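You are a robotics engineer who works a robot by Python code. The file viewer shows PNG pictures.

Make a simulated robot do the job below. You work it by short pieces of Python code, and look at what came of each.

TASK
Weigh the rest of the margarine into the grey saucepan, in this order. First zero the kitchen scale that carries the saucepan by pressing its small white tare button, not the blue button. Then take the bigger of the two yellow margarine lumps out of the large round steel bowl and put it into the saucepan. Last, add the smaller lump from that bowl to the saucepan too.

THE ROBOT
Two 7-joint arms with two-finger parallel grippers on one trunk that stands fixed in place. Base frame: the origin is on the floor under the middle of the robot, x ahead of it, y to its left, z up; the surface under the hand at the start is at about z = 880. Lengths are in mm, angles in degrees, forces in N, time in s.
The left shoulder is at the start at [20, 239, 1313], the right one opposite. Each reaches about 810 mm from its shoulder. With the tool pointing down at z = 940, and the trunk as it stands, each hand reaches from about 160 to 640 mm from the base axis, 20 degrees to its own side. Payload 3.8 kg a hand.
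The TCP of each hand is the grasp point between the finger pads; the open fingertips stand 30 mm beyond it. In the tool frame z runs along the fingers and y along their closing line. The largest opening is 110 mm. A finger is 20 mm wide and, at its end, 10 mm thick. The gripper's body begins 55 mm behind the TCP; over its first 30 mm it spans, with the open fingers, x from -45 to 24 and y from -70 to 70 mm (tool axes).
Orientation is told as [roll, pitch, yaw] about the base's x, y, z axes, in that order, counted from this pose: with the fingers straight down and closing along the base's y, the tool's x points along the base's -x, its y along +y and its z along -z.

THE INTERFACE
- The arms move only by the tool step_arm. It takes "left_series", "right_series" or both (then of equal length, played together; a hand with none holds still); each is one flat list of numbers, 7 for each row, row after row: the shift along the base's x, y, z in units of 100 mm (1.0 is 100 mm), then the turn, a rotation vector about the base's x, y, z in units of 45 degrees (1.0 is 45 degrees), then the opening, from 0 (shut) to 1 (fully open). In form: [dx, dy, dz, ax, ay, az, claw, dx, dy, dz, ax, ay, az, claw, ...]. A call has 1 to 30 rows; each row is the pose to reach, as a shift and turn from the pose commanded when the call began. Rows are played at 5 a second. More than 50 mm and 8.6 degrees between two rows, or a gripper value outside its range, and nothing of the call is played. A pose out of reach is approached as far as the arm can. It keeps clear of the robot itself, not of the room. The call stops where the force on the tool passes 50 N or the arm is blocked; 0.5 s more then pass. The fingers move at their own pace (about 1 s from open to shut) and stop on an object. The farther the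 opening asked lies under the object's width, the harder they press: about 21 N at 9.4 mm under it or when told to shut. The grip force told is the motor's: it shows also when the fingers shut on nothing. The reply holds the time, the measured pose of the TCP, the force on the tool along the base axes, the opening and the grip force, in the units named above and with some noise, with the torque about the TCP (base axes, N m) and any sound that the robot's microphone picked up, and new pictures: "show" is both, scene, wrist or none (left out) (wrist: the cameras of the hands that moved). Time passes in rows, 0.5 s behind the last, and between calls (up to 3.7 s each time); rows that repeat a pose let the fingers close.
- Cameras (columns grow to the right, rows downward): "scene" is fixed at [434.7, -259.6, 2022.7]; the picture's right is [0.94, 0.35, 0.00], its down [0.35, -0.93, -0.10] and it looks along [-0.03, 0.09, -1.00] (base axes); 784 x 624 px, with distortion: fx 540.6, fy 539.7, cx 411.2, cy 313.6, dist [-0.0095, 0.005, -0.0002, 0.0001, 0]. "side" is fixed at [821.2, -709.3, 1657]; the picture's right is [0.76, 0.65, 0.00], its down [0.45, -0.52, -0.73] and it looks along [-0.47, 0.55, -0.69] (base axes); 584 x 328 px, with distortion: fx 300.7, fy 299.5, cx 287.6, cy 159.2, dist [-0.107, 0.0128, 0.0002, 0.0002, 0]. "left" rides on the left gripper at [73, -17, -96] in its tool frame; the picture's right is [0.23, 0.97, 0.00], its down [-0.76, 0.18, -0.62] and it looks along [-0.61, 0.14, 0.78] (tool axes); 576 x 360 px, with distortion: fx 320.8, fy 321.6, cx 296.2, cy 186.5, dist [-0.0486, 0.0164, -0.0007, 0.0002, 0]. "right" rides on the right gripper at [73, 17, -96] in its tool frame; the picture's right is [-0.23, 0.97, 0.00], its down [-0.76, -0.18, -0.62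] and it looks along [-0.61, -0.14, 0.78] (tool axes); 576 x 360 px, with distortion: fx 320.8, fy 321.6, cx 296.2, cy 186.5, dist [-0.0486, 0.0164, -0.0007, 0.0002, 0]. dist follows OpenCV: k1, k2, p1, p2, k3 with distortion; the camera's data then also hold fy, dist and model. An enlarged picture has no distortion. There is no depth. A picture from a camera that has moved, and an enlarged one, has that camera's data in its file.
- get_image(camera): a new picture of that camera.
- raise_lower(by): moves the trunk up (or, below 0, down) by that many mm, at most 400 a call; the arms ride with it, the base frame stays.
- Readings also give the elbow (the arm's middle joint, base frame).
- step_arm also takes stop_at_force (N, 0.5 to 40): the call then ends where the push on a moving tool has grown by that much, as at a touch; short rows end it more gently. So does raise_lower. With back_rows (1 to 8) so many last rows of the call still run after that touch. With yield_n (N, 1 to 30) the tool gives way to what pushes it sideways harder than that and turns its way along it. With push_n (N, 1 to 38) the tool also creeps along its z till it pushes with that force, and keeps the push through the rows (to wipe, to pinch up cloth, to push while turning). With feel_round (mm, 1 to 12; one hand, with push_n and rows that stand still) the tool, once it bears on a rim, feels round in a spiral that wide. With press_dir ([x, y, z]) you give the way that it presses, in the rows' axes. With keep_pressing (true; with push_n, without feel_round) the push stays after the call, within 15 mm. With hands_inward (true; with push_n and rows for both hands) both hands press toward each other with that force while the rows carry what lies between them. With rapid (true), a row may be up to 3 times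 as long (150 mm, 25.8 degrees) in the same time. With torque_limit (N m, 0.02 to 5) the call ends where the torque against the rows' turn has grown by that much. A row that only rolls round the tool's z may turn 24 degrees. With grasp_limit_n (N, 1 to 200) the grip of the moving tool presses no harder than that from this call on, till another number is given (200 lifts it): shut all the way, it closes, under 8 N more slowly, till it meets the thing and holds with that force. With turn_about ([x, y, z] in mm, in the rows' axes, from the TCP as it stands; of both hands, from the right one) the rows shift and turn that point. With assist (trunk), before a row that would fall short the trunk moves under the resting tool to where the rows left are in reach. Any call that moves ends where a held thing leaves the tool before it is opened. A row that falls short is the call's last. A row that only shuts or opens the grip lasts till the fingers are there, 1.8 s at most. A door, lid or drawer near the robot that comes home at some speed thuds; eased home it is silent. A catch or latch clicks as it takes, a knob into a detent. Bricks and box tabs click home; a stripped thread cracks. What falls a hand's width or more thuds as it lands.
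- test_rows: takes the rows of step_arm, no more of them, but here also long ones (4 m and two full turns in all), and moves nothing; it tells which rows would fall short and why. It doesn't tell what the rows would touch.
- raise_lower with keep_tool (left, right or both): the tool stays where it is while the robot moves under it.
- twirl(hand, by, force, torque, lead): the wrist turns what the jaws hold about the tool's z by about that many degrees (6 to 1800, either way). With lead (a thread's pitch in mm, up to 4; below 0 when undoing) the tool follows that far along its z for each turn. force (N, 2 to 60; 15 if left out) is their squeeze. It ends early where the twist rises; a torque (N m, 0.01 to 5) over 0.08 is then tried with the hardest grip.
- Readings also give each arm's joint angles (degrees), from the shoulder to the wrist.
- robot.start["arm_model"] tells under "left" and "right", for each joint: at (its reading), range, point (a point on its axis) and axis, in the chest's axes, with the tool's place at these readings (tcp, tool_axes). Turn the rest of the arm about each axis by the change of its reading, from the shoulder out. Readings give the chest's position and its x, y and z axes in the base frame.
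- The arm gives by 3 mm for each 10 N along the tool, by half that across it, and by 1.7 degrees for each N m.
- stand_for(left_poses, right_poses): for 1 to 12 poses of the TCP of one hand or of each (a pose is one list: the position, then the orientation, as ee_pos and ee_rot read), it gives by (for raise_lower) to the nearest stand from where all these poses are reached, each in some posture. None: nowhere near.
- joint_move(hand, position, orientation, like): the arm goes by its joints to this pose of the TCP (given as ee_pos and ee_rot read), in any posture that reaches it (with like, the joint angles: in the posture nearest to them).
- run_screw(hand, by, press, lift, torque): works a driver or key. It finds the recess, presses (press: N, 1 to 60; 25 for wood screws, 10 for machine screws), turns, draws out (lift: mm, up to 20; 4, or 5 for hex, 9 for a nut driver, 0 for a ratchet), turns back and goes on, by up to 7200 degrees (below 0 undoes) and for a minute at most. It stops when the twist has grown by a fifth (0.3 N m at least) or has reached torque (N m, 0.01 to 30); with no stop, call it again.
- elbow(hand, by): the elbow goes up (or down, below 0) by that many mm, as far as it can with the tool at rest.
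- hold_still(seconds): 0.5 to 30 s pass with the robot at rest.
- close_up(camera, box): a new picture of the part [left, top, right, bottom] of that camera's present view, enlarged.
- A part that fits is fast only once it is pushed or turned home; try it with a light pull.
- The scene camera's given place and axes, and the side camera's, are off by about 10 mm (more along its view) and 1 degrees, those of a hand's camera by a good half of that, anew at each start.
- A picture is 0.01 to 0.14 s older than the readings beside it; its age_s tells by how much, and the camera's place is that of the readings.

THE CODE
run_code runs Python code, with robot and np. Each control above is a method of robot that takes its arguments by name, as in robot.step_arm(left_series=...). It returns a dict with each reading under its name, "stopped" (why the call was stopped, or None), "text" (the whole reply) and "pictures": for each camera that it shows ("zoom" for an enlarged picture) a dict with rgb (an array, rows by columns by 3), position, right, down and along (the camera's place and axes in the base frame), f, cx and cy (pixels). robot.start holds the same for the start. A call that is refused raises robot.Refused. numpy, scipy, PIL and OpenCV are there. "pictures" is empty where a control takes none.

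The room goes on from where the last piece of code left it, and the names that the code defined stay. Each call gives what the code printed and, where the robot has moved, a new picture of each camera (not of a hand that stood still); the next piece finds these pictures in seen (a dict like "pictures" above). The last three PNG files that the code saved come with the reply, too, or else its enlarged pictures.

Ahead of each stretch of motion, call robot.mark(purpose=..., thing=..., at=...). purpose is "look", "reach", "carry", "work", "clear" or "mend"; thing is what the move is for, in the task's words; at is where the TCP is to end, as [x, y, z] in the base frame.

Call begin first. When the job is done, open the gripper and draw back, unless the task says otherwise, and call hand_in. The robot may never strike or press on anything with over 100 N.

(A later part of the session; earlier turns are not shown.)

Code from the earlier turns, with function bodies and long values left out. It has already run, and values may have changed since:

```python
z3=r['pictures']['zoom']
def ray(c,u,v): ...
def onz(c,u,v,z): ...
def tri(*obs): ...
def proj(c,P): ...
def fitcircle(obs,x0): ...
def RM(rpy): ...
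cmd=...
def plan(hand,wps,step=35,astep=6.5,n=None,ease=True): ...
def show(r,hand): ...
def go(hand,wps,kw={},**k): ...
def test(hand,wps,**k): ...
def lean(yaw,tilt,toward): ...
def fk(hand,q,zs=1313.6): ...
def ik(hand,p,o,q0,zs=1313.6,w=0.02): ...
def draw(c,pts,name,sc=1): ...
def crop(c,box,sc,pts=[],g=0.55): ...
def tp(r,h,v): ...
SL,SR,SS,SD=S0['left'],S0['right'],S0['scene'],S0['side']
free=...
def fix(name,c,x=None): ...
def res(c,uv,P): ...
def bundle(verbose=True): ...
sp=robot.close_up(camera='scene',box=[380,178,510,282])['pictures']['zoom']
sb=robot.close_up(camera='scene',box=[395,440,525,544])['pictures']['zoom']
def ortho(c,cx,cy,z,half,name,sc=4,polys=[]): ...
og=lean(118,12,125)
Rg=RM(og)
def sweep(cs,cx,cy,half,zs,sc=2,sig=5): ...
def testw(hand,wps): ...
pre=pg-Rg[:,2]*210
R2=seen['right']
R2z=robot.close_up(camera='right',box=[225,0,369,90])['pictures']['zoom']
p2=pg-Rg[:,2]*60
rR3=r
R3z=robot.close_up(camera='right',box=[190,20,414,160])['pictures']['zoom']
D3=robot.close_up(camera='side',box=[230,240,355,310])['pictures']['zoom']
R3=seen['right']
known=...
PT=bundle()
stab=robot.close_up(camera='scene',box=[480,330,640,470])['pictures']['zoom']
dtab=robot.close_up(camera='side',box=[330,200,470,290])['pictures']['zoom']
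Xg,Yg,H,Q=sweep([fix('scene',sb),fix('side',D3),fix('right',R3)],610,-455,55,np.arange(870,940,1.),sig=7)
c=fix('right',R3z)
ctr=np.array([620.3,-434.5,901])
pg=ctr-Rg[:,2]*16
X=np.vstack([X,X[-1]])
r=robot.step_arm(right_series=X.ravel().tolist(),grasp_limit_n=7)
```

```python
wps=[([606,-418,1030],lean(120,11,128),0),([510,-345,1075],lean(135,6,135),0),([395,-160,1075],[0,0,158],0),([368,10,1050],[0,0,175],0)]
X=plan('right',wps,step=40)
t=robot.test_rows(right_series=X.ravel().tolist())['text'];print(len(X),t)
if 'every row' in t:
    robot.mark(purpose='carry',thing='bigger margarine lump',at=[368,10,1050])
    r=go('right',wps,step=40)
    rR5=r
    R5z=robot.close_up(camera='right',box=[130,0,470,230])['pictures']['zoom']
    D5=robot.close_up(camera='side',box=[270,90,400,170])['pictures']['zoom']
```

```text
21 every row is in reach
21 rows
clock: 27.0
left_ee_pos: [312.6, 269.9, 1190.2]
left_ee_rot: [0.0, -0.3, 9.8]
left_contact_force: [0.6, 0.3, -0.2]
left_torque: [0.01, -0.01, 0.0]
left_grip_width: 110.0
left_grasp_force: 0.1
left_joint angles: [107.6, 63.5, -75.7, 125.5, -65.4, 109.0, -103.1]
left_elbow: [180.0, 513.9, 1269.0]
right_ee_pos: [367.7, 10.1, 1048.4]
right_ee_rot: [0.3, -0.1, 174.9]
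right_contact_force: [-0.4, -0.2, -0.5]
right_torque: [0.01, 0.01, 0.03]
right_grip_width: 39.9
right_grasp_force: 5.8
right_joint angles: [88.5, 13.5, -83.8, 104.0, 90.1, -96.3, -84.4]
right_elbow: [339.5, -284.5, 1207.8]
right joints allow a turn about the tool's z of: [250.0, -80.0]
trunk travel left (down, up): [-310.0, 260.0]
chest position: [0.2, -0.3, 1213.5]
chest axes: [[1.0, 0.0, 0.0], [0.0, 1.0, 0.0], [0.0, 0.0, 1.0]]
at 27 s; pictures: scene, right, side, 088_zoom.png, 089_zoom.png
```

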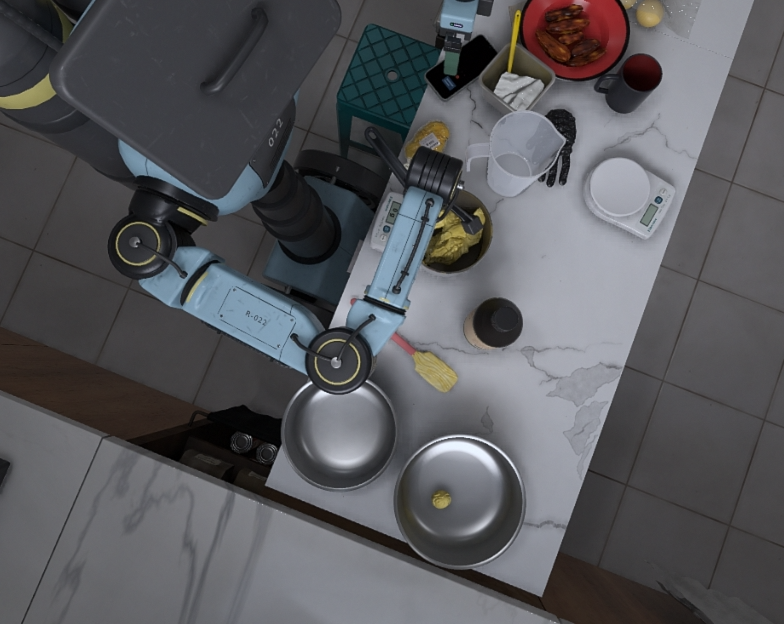

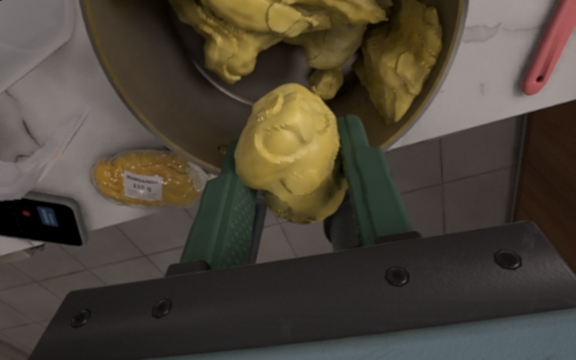

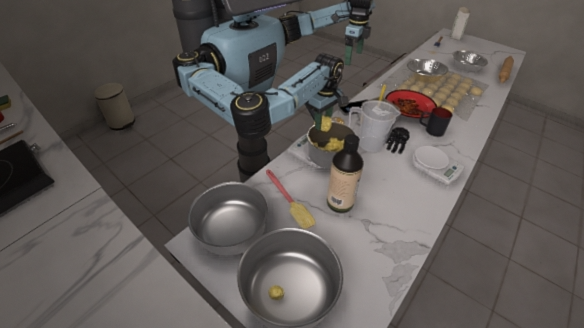

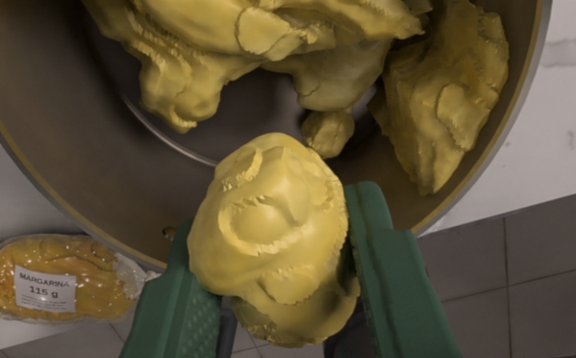

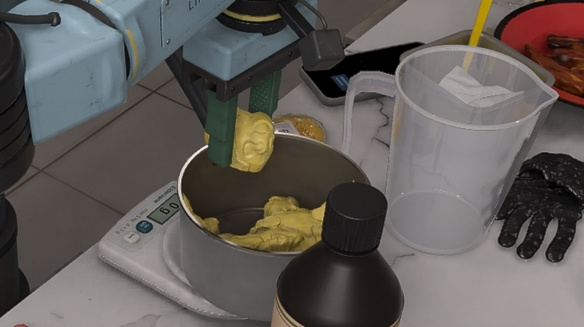

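```python
c=fix('right',seen['right'])
rim=[[410.3+82.6*np.cos(a),2.3+82.6*np.sin(a),1001] for a in np.radians(np.arange(0,360,8))]
Rp=RM([0,0,175]);pp=np.array([367,12,976.])
f=[pp+Rp@[x,y,30] for x in (-10,10) for y in (-36,-20,20,36)]
draw(c,rim+[PT['moval'],PT['mball'],PT['rivet']]+f,'a.png',2)
ortho(fix('scene',sp),410,2,950,100,'b.png',polys=[[pp+Rp@[x,s*y,30] for x,y in ((-10,20),(10,20),(10,37),(-10,37))] for s in (1,-1)]+[[pp+Rp@[2+31*np.cos(a),23*np.sin(a),0] for a in np.linspace(0,6.28,30)]])
```

```text
at 27 s; pictures: a.png, b.png
```

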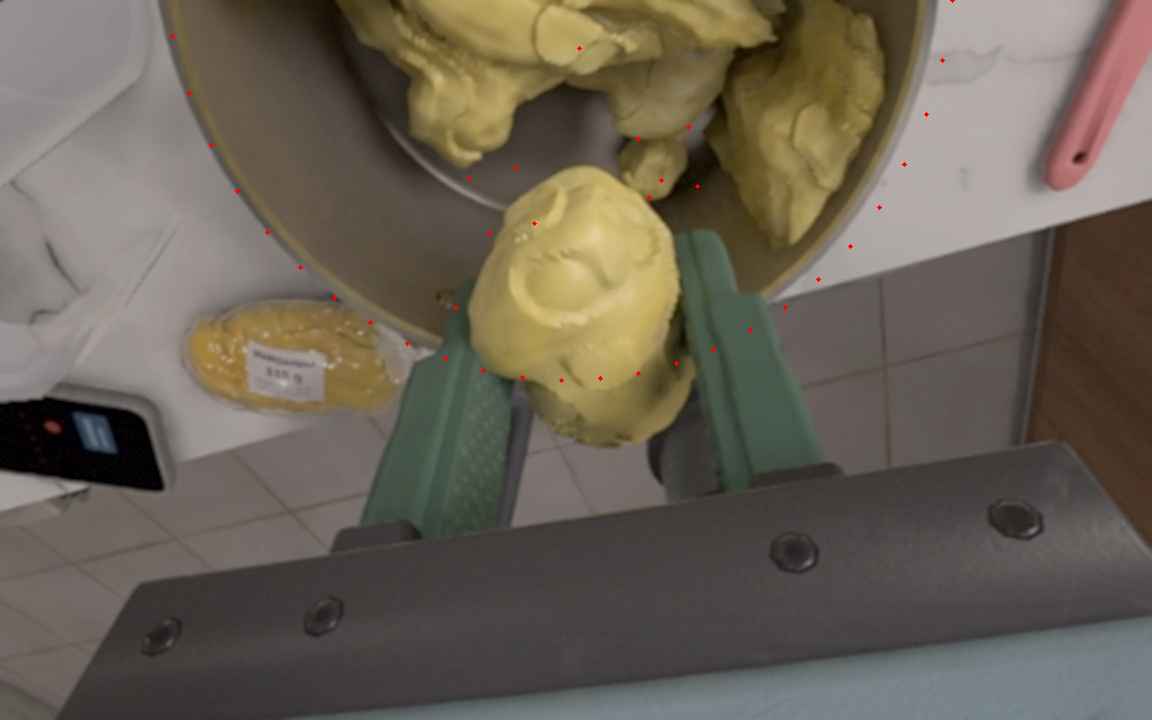

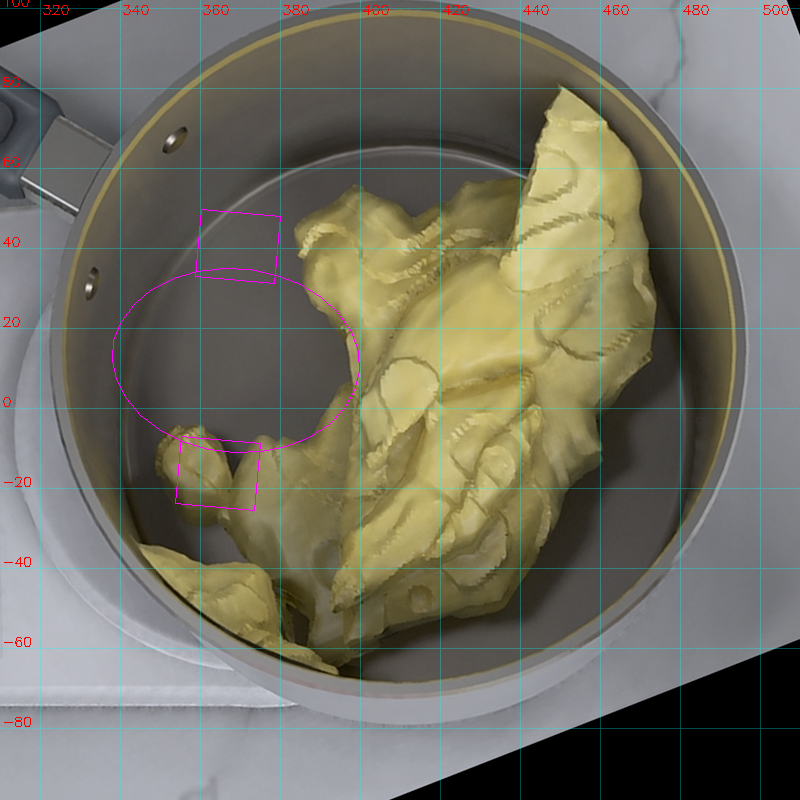

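```python
pp=np.array([370,15.5,976.])
robot.mark(purpose='carry',thing='bigger margarine lump',at=pp.tolist())
r=go('right',[([370.5,14,1025],[0,0,175],0),([370,15.5,1000],[0,0,175],0),(pp,[0,0,175],0)],kw=dict(stop_at_force=2.5),n=15,ease=False)
_=robot.close_up(camera='side',box=[280,100,390,170])
```

```text
15 rows
clock: 30.3
left_ee_pos: [312.6, 269.9, 1190.2]
left_ee_rot: [0.0, -0.3, 9.8]
left_contact_force: [-0.5, -0.6, 0.0]
left_torque: [0.0, -0.01, -0.01]
left_grip_width: 110.0
left_grasp_force: 0.0
left_joint angles: [107.6, 63.5, -75.7, 125.5, -65.4, 109.0, -103.1]
left_elbow: [179.0, 515.6, 1272.0]
right_ee_pos: [369.3, 14.9, 977.3]
right_ee_rot: [0.2, -0.1, 174.9]
right_contact_force: [0.2, 0.7, -0.5]
right_torque: [-0.01, -0.02, 0.02]
right_grip_width: 40.0
right_grasp_force: 5.2
right_joint angles: [81.8, 13.0, -89.3, 102.4, 82.0, -90.8, -85.5]
right_elbow: [338.9, -282.1, 1164.9]
right joints allow a turn about the tool's z of: [260.0, -80.0]
trunk travel left (down, up): [-310.0, 260.0]
chest position: [0.3, -0.4, 1213.4]
chest axes: [[1.0, 0.0, 0.0], [0.0, 1.0, 0.0001], [0.0, -0.0001, 1.0]]
at 30 s; pictures: scene, right, side, 092_zoom.png
```

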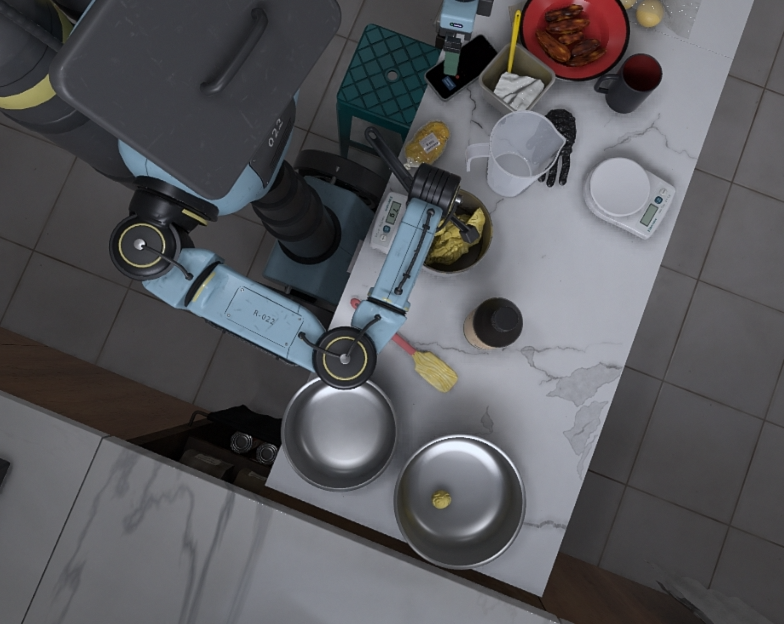

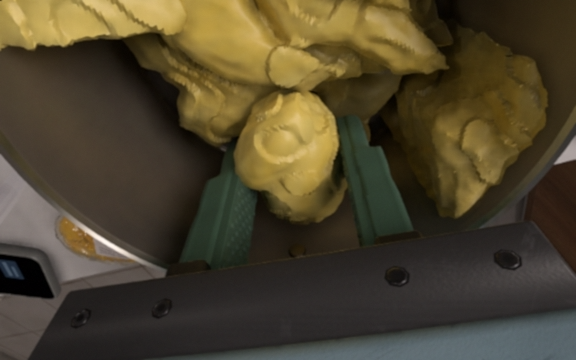

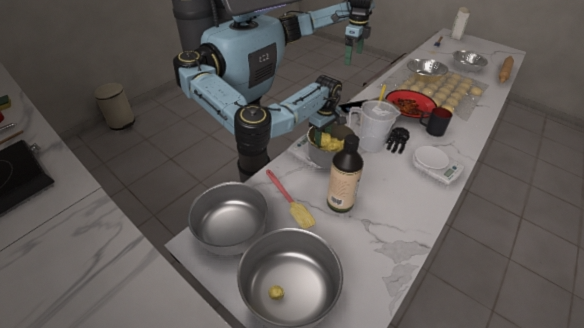

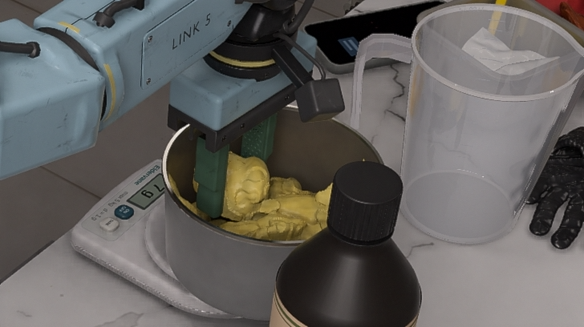

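```python
robot.mark(purpose='clear',thing='bigger margarine lump',at=[371,13,1050])
cmd['right']['g']=.48
X=plan('right',[([371,13,1050],[0,0,175],.48)],step=25)
X=np.vstack([[0,0,0,0,0,0,.48],X])
r=robot.step_arm(right_series=X.ravel().tolist());print(r['text'])
cmd['right']=dict(p=np.array([371,13,1050.]),r=np.array([0,0,175.]),g=.48)
_=robot.close_up(camera='side',box=[280,100,390,170])
sb2=robot.close_up(camera='scene',box=[395,440,525,544])['pictures']['zoom']
```

```text
clock: 32.0
left_ee_pos: [312.6, 269.9, 1190.2]
left_ee_rot: [0.0, -0.3, 9.8]
left_contact_force: [0.0, -0.6, -0.2]
left_torque: [0.02, -0.01, 0.0]
left_grip_width: 110.0
left_grasp_force: 0.1
left_joint angles: [107.6, 63.5, -75.7, 125.5, -65.3, 109.1, -103.1]
left_elbow: [179.0, 515.6, 1272.0]
right_ee_pos: [372.4, 13.8, 1051.6]
right_ee_rot: [0.2, -0.1, 174.9]
right_contact_force: [-0.3, -0.1, -0.1]
right_torque: [-0.01, -0.01, 0.02]
right_grip_width: 52.8
right_grasp_force: 0.0
right_joint angles: [89.0, 12.8, -84.0, 102.5, 90.4, -96.1, -85.1]
right_elbow: [343.1, -279.9, 1209.0]
right joints allow a turn about the tool's z of: [250.0, -80.0]
trunk travel left (down, up): [-310.0, 260.0]
chest position: [0.0, -0.3, 1212.9]
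chest axes: [[1.0, 0.0, 0.0], [0.0, 1.0, 0.0], [0.0, 0.0, 1.0]]
at 32 s; pictures: scene, right, side, 095_zoom.png, 096_zoom.png
```

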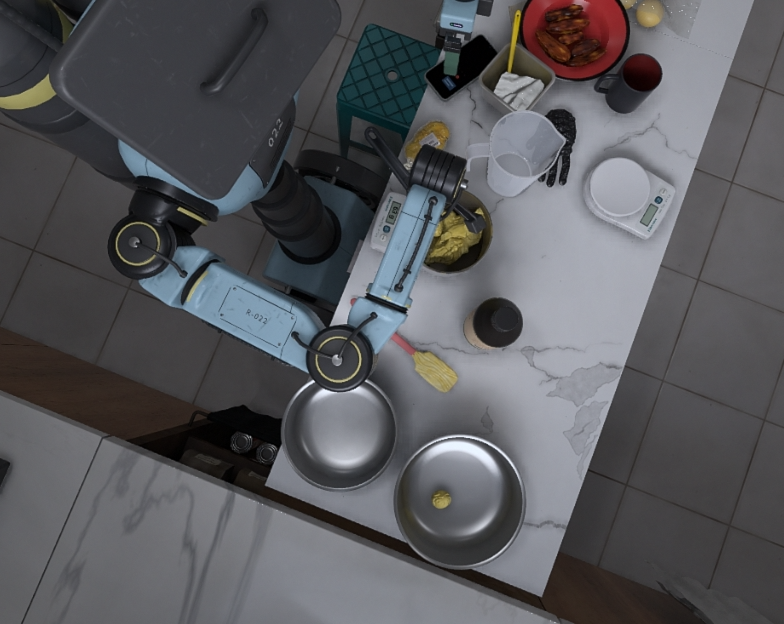

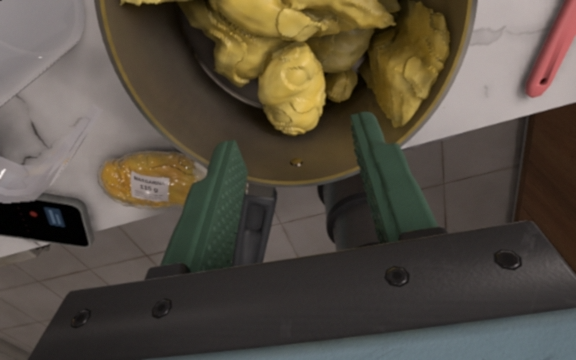

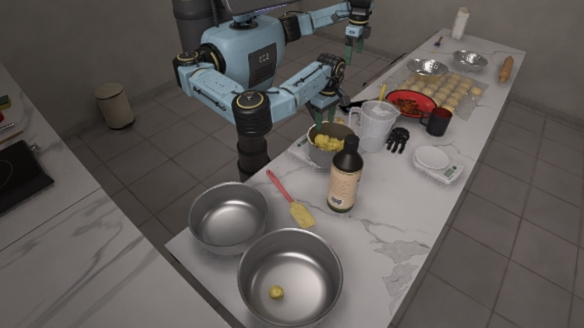

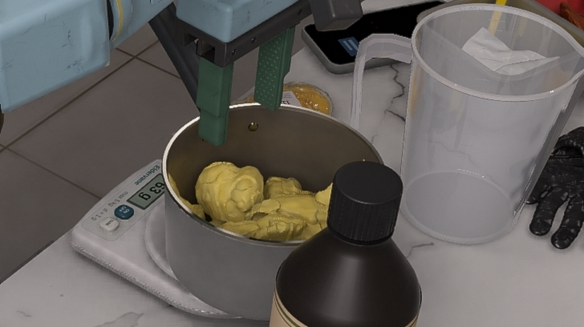

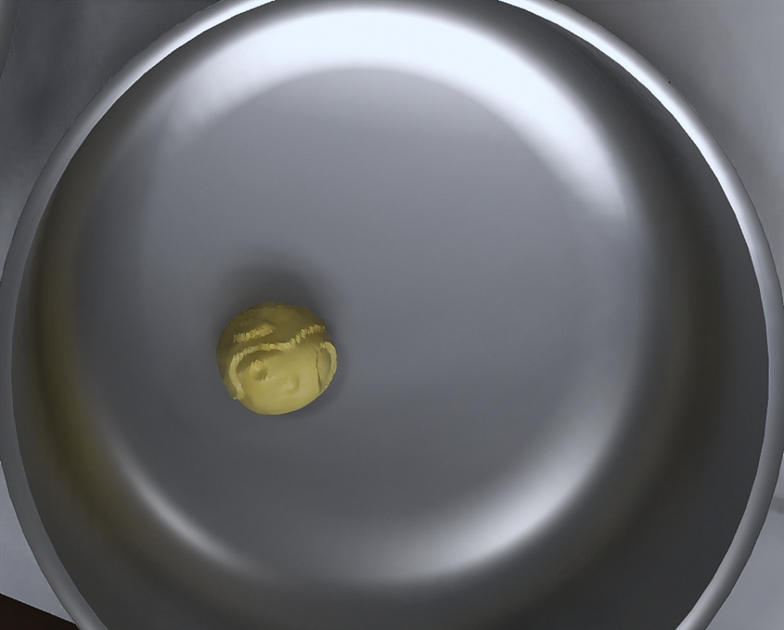

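```python
print(onz(fix('scene',sb2),277,359,892))
os_=lean(125,11,125);Rs=RM(os_)
cs_=np.array([591.3,-487.5,893.])
ps=cs_-Rs[:,2]*22.5
p3=ps-Rs[:,2]*45
wps=[([395,-160,1070],[0,0,158],.52),([490,-370,1065],lean(135,7,130),.52),([572,-462,1030],os_,.52),(p3,os_,.52)]
X=plan('right',wps,step=40)
t=robot.test_rows(right_series=X.ravel().tolist())['text'];print(len(X),t)
if 'every row' in t:
    robot.mark(purpose='reach',thing='smaller margarine lump',at=p3.round().tolist())
    r=go('right',wps,step=40)
    R6z=robot.close_up(camera='right',box=[190,30,414,170])['pictures']['zoom']
    draw(fix('right',R6z),[cs_]+[ps+Rs@[x,y,z] for x in(-10,10) for y in (-28,28) for z in (30,22)],'a.png',2)
    sp2=robot.close_up(camera='scene',box=[370,178,500,282])['pictures']['zoom']
    ortho(fix('scene',sp2),410,2,955,100,'b.png')
    dp2=robot.close_up(camera='side',box=[290,112,387,167])['pictures']['zoom']
    draw(dp2,[],'c.png',2)
```

```text
[ 590.82059314 -488.00258634  892.        ]
20 every row is in reach
20 rows
clock: 36.3
left_ee_pos: [312.7, 269.8, 1190.2]
left_ee_rot: [0.0, -0.3, 9.8]
left_contact_force: [-0.9, -0.2, -0.3]
left_torque: [0.03, 0.03, -0.02]
left_grip_width: 110.0
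left_grasp_force: 0.0
left_joint angles: [107.6, 63.5, -75.7, 125.5, -65.3, 109.1, -103.1]
left_elbow: [178.1, 513.7, 1272.8]
right_ee_pos: [584.3, -477.1, 959.5]
right_ee_rot: [-0.2, 11.1, 125.0]
right_contact_force: [0.0, 1.1, -0.6]
right_torque: [-0.01, 0.0, 0.03]
right_grip_width: 55.6
right_grasp_force: 0.0
right_joint angles: [80.1, 45.0, -83.4, 50.5, 75.3, -79.8, -118.5]
right_elbow: [264.9, -445.2, 1173.9]
right joints allow a turn about the tool's z of: [290.0, -50.0]
trunk travel left (down, up): [-310.0, 260.0]
chest position: [0.2, -0.4, 1212.9]
chest axes: [[1.0, 0.0, -0.0002], [0.0, 1.0, 0.0001], [0.0002, -0.0001, 1.0]]
at 36 s; pictures: scene, right, side, a.png, b.png, c.png
```

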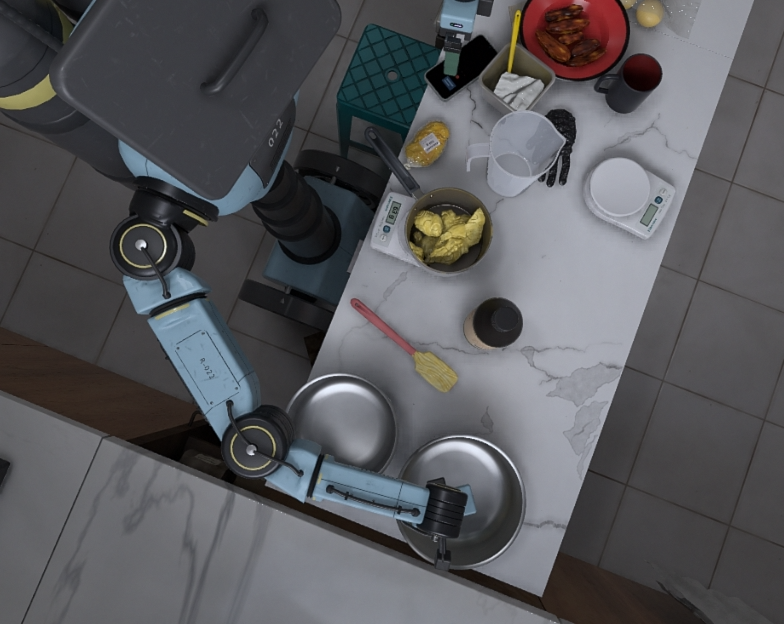

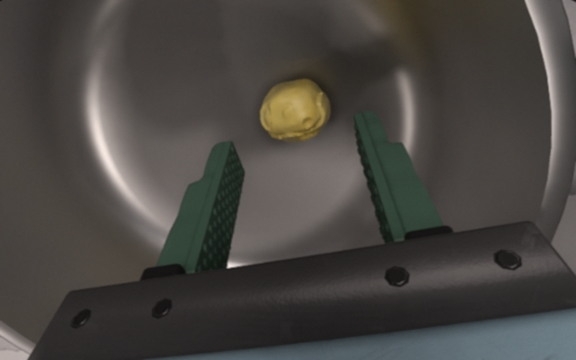

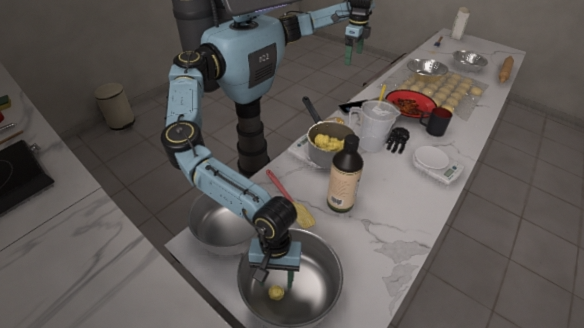

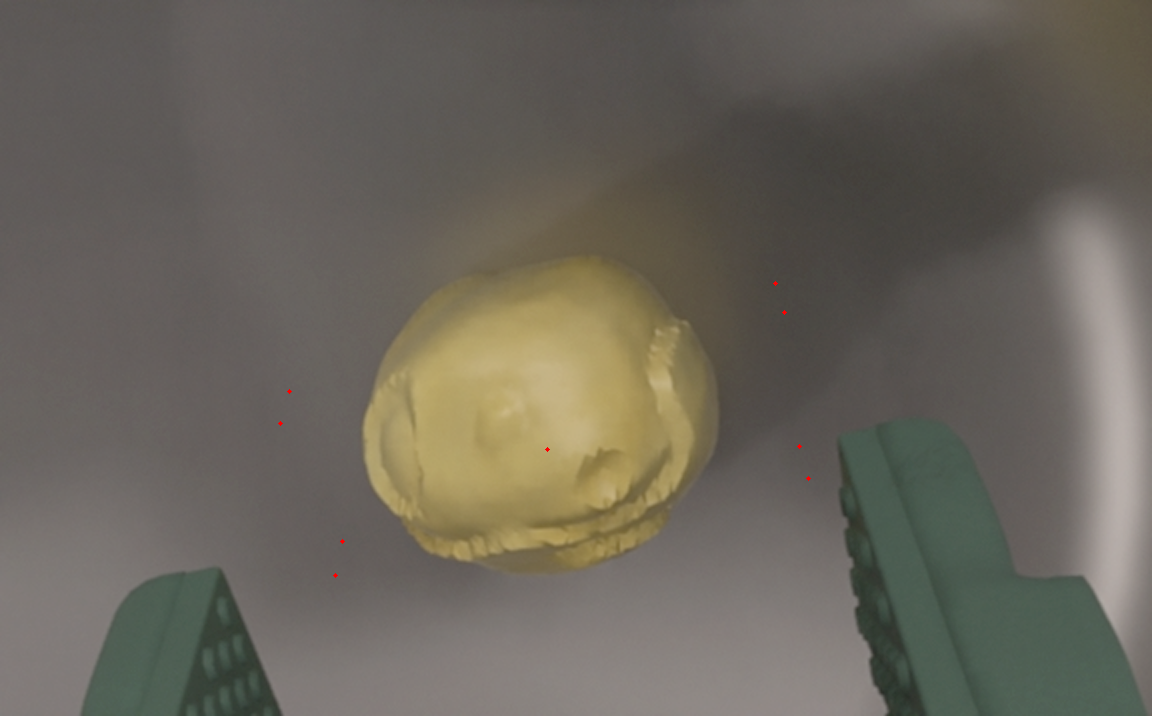

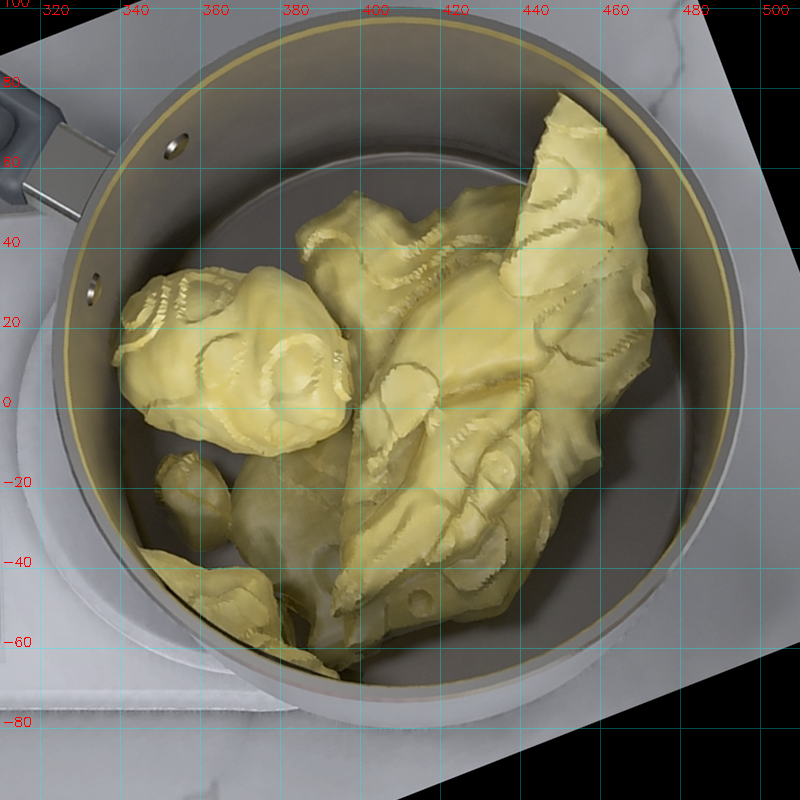

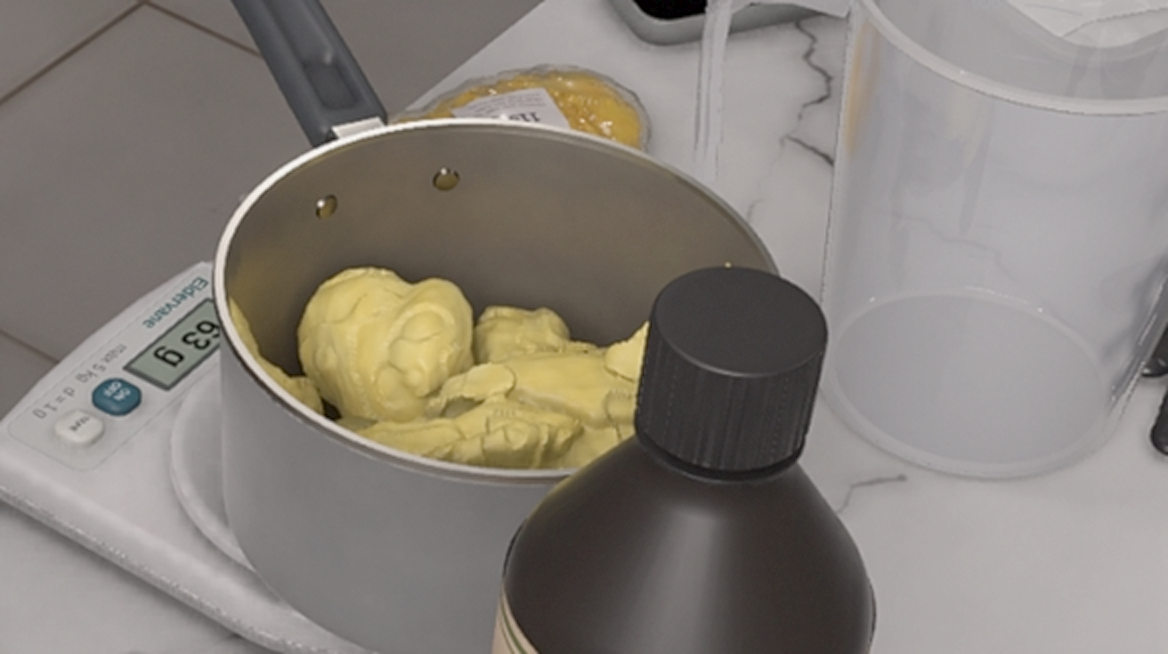

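```python
cn=onz(fix('right',R6z),270.5,208.5,894);print(cn)
ps=cn-Rs[:,2]*22
robot.mark(purpose='reach',thing='smaller margarine lump',at=ps.round().tolist())
X=plan('right',[(ps,os_,.52)],step=18)
X=np.vstack([X,X[-1]]);X[-1,6]=0
r=robot.step_arm(right_series=X.ravel().tolist(),grasp_limit_n=7);print(r['text'])
cmd['right']=dict(p=ps.copy(),r=os_.copy(),g=0.)
_=robot.close_up(camera='side',box=[220,240,345,310])
sj=robot.close_up(camera='scene',box=[420,105,570,225])['pictures']['zoom']
dj=robot.close_up(camera='side',box=[300,92,410,154])['pictures']['zoom']
```

```text
[ 593.22055438 -490.80813709  894.        ]
clock: 39.6
left_ee_pos: [312.5, 269.9, 1190.2]
left_ee_rot: [0.0, -0.3, 9.8]
left_contact_force: [-0.5, -0.3, -0.2]
left_torque: [0.02, 0.01, -0.04]
left_grip_width: 110.0
left_grasp_force: 0.0
left_joint angles: [107.6, 63.5, -75.7, 125.5, -65.3, 109.1, -103.1]
left_elbow: [178.1, 513.7, 1272.8]
right_ee_pos: [590.8, -486.4, 915.9]
right_ee_rot: [-0.2, 11.1, 125.1]
right_contact_force: [0.4, 0.0, -0.5]
right_torque: [0.0, 0.0, 0.02]
right_grip_width: 32.7
right_grasp_force: 4.9
right_joint angles: [76.0, 40.6, -82.6, 40.6, 75.2, -74.5, -123.4]
right_elbow: [275.4, -428.8, 1154.6]
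right joints allow a turn about the tool's z of: [300.0, -50.0]
trunk travel left (down, up): [-310.0, 260.0]
chest position: [0.0, -0.3, 1212.9]
chest axes: [[1.0, 0.0, 0.0], [0.0, 1.0, 0.0], [0.0, 0.0, 1.0]]
at 40 s; pictures: scene, right, side, 105_zoom.png, 106_zoom.png, 107_zoom.png
```

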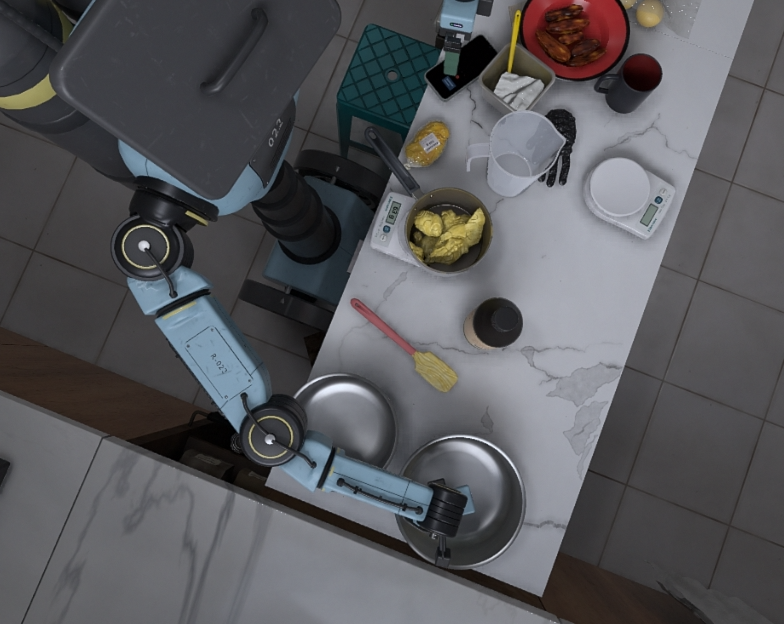

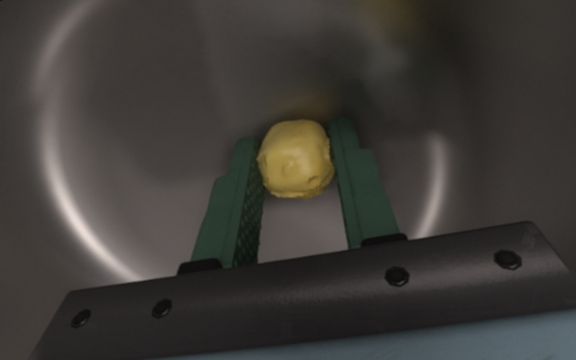

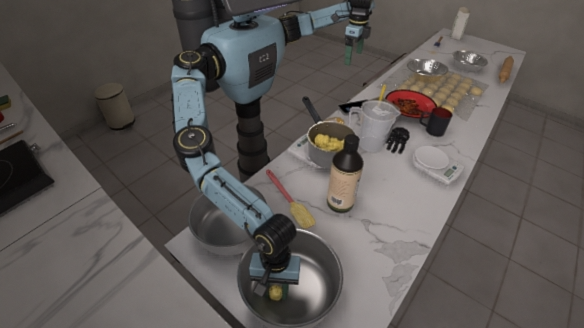

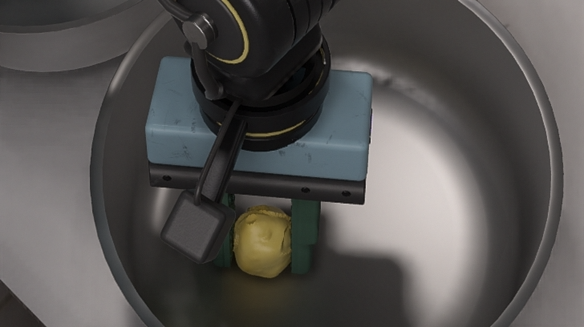

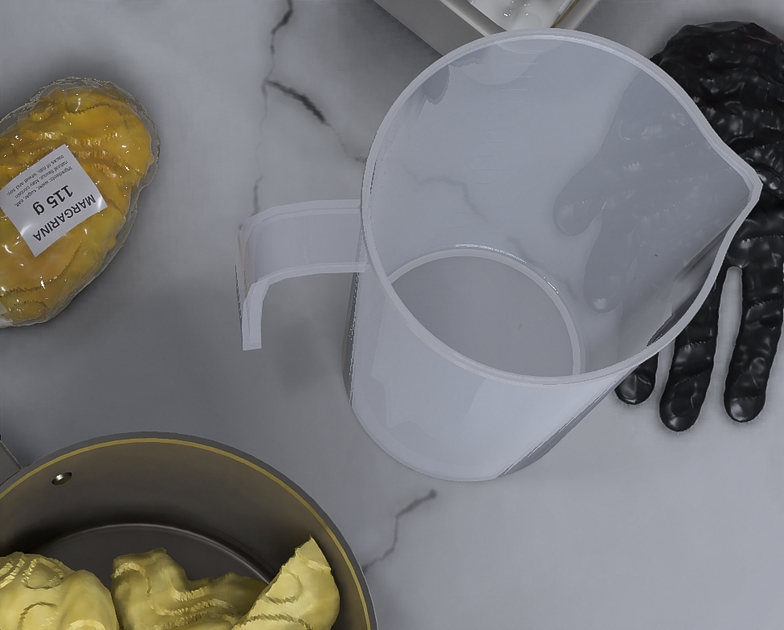

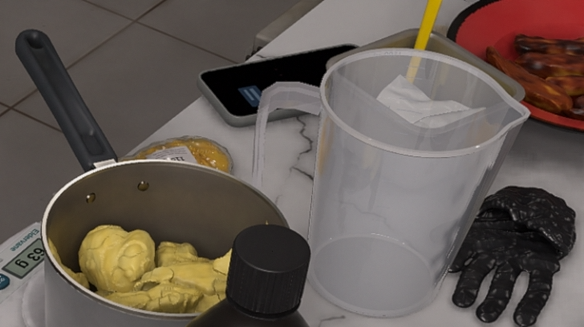

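```python
a,b=fix('scene',sj),fix('side',dj)
sp_=tri((a,762,190),(b,529,113));print('spout',sp_)
zj=sp_[0][2]
J=[onz(a,*uv,zj).round() for uv in [(250,280),(300,272),(365,270),(400,318),(450,358),(550,384)]];print(J)
op=[0,0,100]
wps=[([575,-462,1030],os_,0),([490,-365,1072],lean(120,6,125),0),([400,-160,1075],[0,0,108],0),([403,46,1052],op,0)]
X=plan('right',wps,step=40)
t=robot.test_rows(right_series=X.ravel().tolist())['text'];print(len(X),t)
if 'every row' in t and min(j[1] for j in J)>108:
    robot.mark(purpose='carry',thing='smaller margarine lump',at=[403,46,1052])
    r=go('right',wps,step=40)
    c=fix('right',robot.get_image(camera='right')['pictures']['right'])
    Rp=RM(op);pp=np.array([404,51,992.])
    draw(c,rim+[PT['moval'],PT['mtip'],PT['rivet']]+[pp+Rp@[x,y,30] for x in (-10,10) for y in (-33,-17,17,33)],'a.png',2)
    draw(robot.close_up(camera='side',box=[280,85,410,165])['pictures']['zoom'],[],'b.png',2)
```

```text
spout (array([ 552.6,  225. , 1042.7]), [0.6, 0.6])
[array([ 396.,  129., 1043.]), array([ 412.,  138., 1043.]), array([ 433.,  147., 1043.]), array([ 450.,  135., 1043.]), array([ 471.,  128., 1043.]), array([ 507.,  132., 1043.])]
23 every row is in reach
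23 rows
clock: 44.8
left_ee_pos: [312.5, 269.7, 1190.2]
left_ee_rot: [0.0, -0.3, 9.8]
left_contact_force: [-0.2, -0.2, 0.5]
left_torque: [0.01, 0.0, 0.02]
left_grip_width: 110.0
left_grasp_force: 0.0
left_joint angles: [107.8, 63.5, -76.1, 125.5, -65.4, 108.9, -103.1]
left_elbow: [178.9, 514.7, 1272.2]
right_ee_pos: [404.1, 45.6, 1051.8]
right_ee_rot: [-0.2, 0.2, 100.1]
right_contact_force: [0.4, -0.5, 0.1]
right_torque: [-0.02, 0.02, 0.02]
right_grip_width: 24.2
right_grasp_force: 5.7
right_joint angles: [88.4, 6.3, -83.2, 90.8, 88.3, -96.6, -15.8]
right_elbow: [340.8, -242.5, 1207.3]
right joints allow a turn about the tool's z of: [190.0, -150.0]
trunk travel left (down, up): [-310.0, 260.0]
chest position: [0.0, -0.4, 1213.4]
chest axes: [[1.0, 0.0, 0.0], [0.0, 1.0, 0.0001], [0.0, -0.0001, 1.0]]
at 45 s; pictures: scene, right, side, a.png, b.png
```

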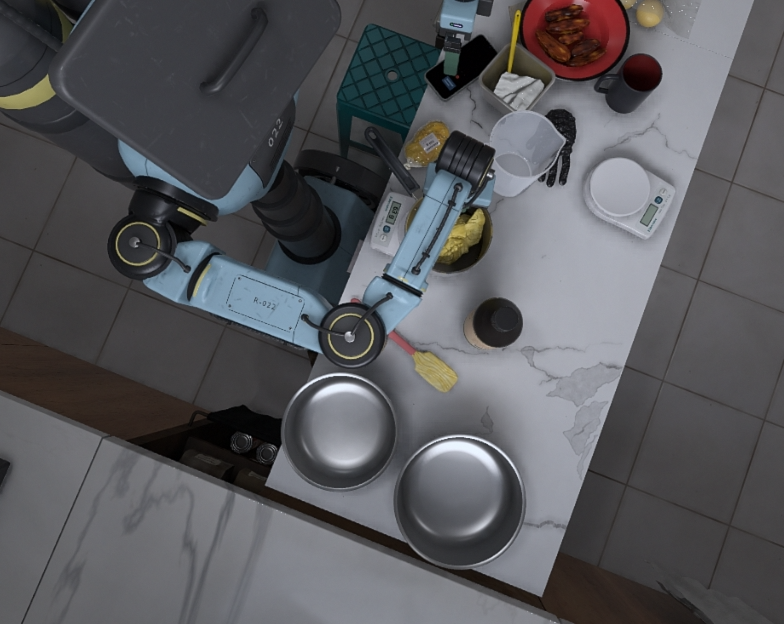

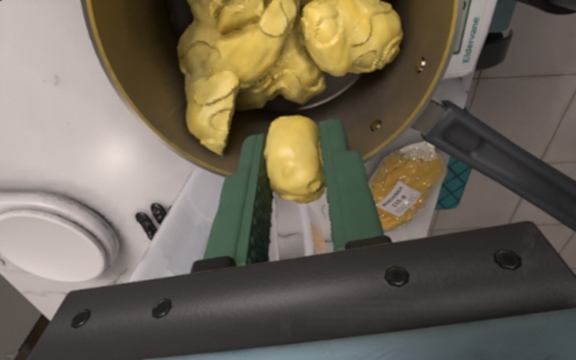

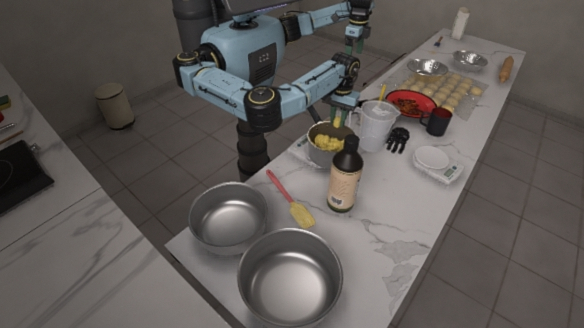

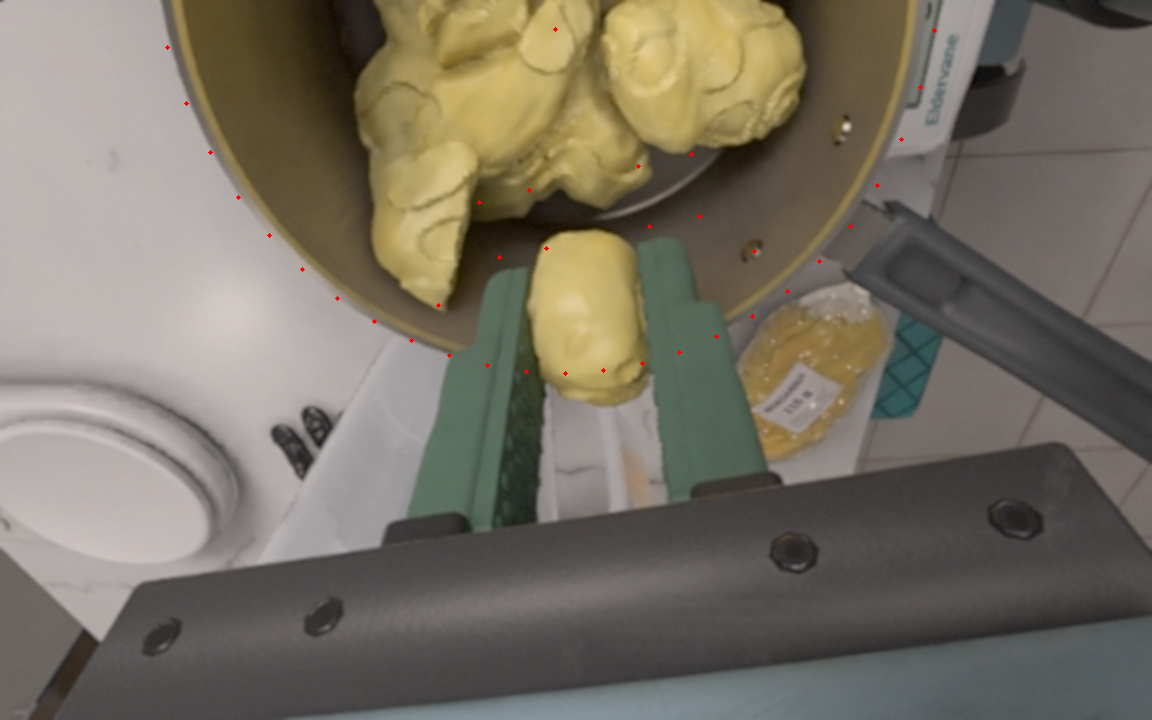

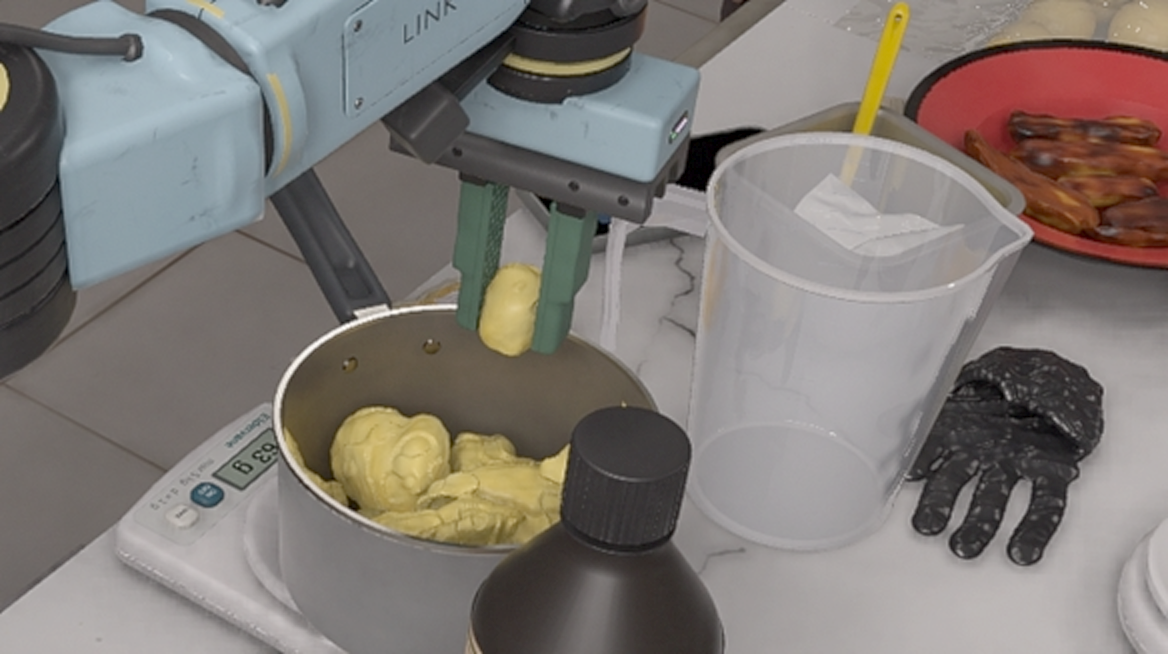

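```python
pp=np.array([407,55,992.])
robot.mark(purpose='carry',thing='smaller margarine lump',at=pp.tolist())
r=go('right',[([406,53,1025],op,0),(pp,op,0)],kw=dict(stop_at_force=2.0),n=13,ease=False)
_=robot.close_up(camera='side',box=[280,100,390,170])
_=robot.close_up(camera='scene',box=[370,178,500,282])
```

```text
13 rows
clock: 47.9
left_ee_pos: [312.5, 269.9, 1190.2]
left_ee_rot: [0.0, -0.3, 9.8]
left_contact_force: [-0.5, 0.2, -0.8]
left_torque: [0.0, -0.02, 0.0]
left_grip_width: 110.0
left_grasp_force: 0.1
left_joint angles: [107.9, 63.5, -76.0, 125.4, -65.2, 109.0, -103.1]
left_elbow: [178.8, 512.1, 1270.3]
right_ee_pos: [407.5, 54.9, 991.8]
right_ee_rot: [-0.1, 0.2, 100.1]
right_contact_force: [-0.5, 0.4, -0.8]
right_torque: [-0.01, 0.01, 0.02]
right_grip_width: 23.1
right_grasp_force: 5.9
right_joint angles: [84.0, 4.9, -88.2, 88.4, 83.8, -91.2, -16.7]
right_elbow: [341.6, -233.9, 1175.4]
right joints allow a turn about the tool's z of: [190.0, -150.0]
trunk travel left (down, up): [-310.0, 260.0]
chest position: [-0.2, -0.1, 1212.1]
chest axes: [[1.0, 0.0, 0.0], [0.0, 1.0, 0.0], [0.0, 0.0, 1.0]]
at 48 s; pictures: scene, right, side, 115_zoom.png, 116_zoom.png
```

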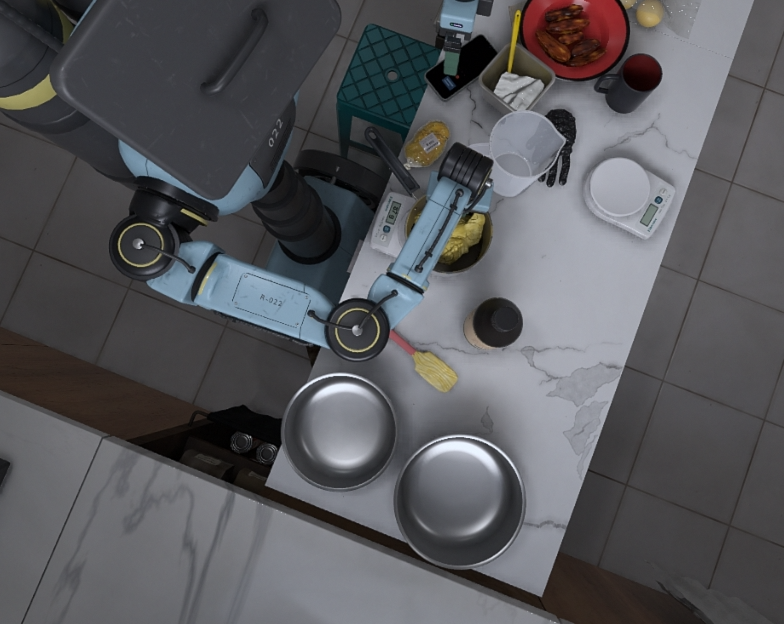

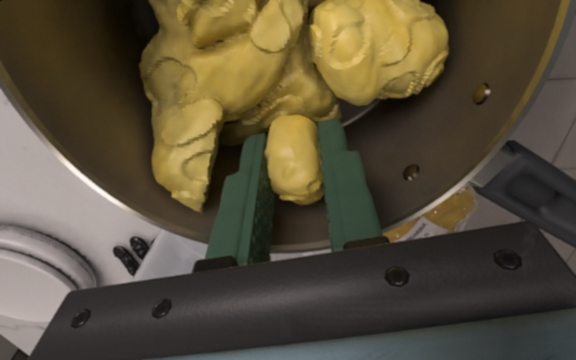

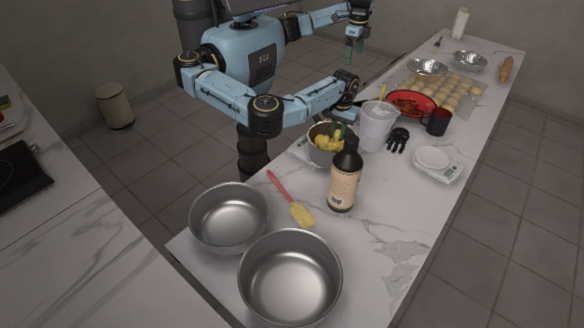

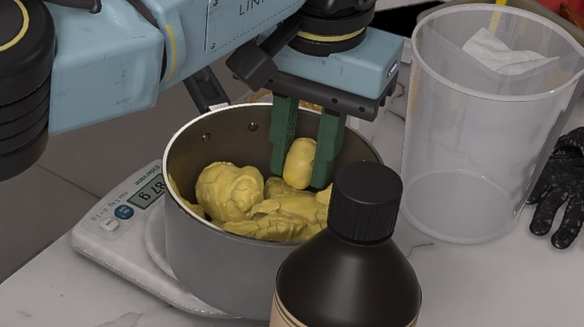

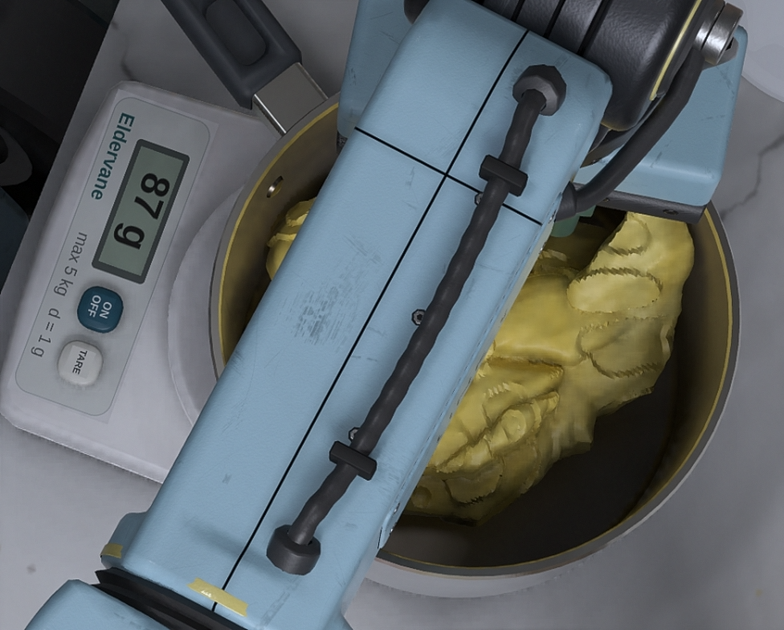

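```python
end=[365,-200,1160]
robot.mark(purpose='clear',thing='smaller margarine lump',at=end)
cmd['right']['g']=.33
X=plan('right',[([403,52,1050],op,.33),([392,0,1110],op,.6),(end,op,1.)],step=35)
X[0,0]=min(X[0,0],-.015)
X=np.vstack([[-.015,0,0,0,0,0,.33],[-.015,0,0,0,0,0,.33],X]) if False else np.vstack([[0,0,0,0,0,0,.33],X])
r=robot.step_arm(right_series=X.ravel().tolist());print(r['text'])
cmd['right']=dict(p=np.array(end,float),r=np.array(op,float),g=1.)
_=robot.close_up(camera='side',box=[280,100,390,170])
_=robot.close_up(camera='scene',box=[370,178,500,282])
```

```text
clock: 51.4
left_ee_pos: [312.7, 270.0, 1190.1]
left_ee_rot: [-0.1, -0.2, 9.8]
left_contact_force: [-0.4, 0.0, 0.9]
left_torque: [-0.01, 0.01, -0.01]
left_grip_width: 110.0
left_grasp_force: 0.1
left_joint angles: [107.8, 63.6, -76.1, 125.5, -65.4, 108.9, -103.1]
left_elbow: [180.3, 514.3, 1272.9]
right_ee_pos: [365.2, -200.2, 1161.2]
right_ee_rot: [-0.2, 0.2, 100.1]
right_contact_force: [-0.4, 0.4, -1.4]
right_torque: [-0.01, 0.01, -0.03]
right_grip_width: 110.1
right_grasp_force: 0.0
right_joint angles: [101.9, 49.0, -78.0, 117.7, 106.8, -104.6, -28.4]
right_elbow: [246.5, -461.7, 1266.7]
right joints allow a turn about the tool's z of: [210.0, -140.0]
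trunk travel left (down, up): [-310.0, 260.0]
chest position: [-0.3, -0.6, 1212.3]
chest axes: [[1.0, 0.0, -0.0001], [0.0, 1.0, -0.0001], [0.0001, 0.0001, 1.0]]
at 51 s; pictures: scene, right, side, 119_zoom.png, 120_zoom.png
```

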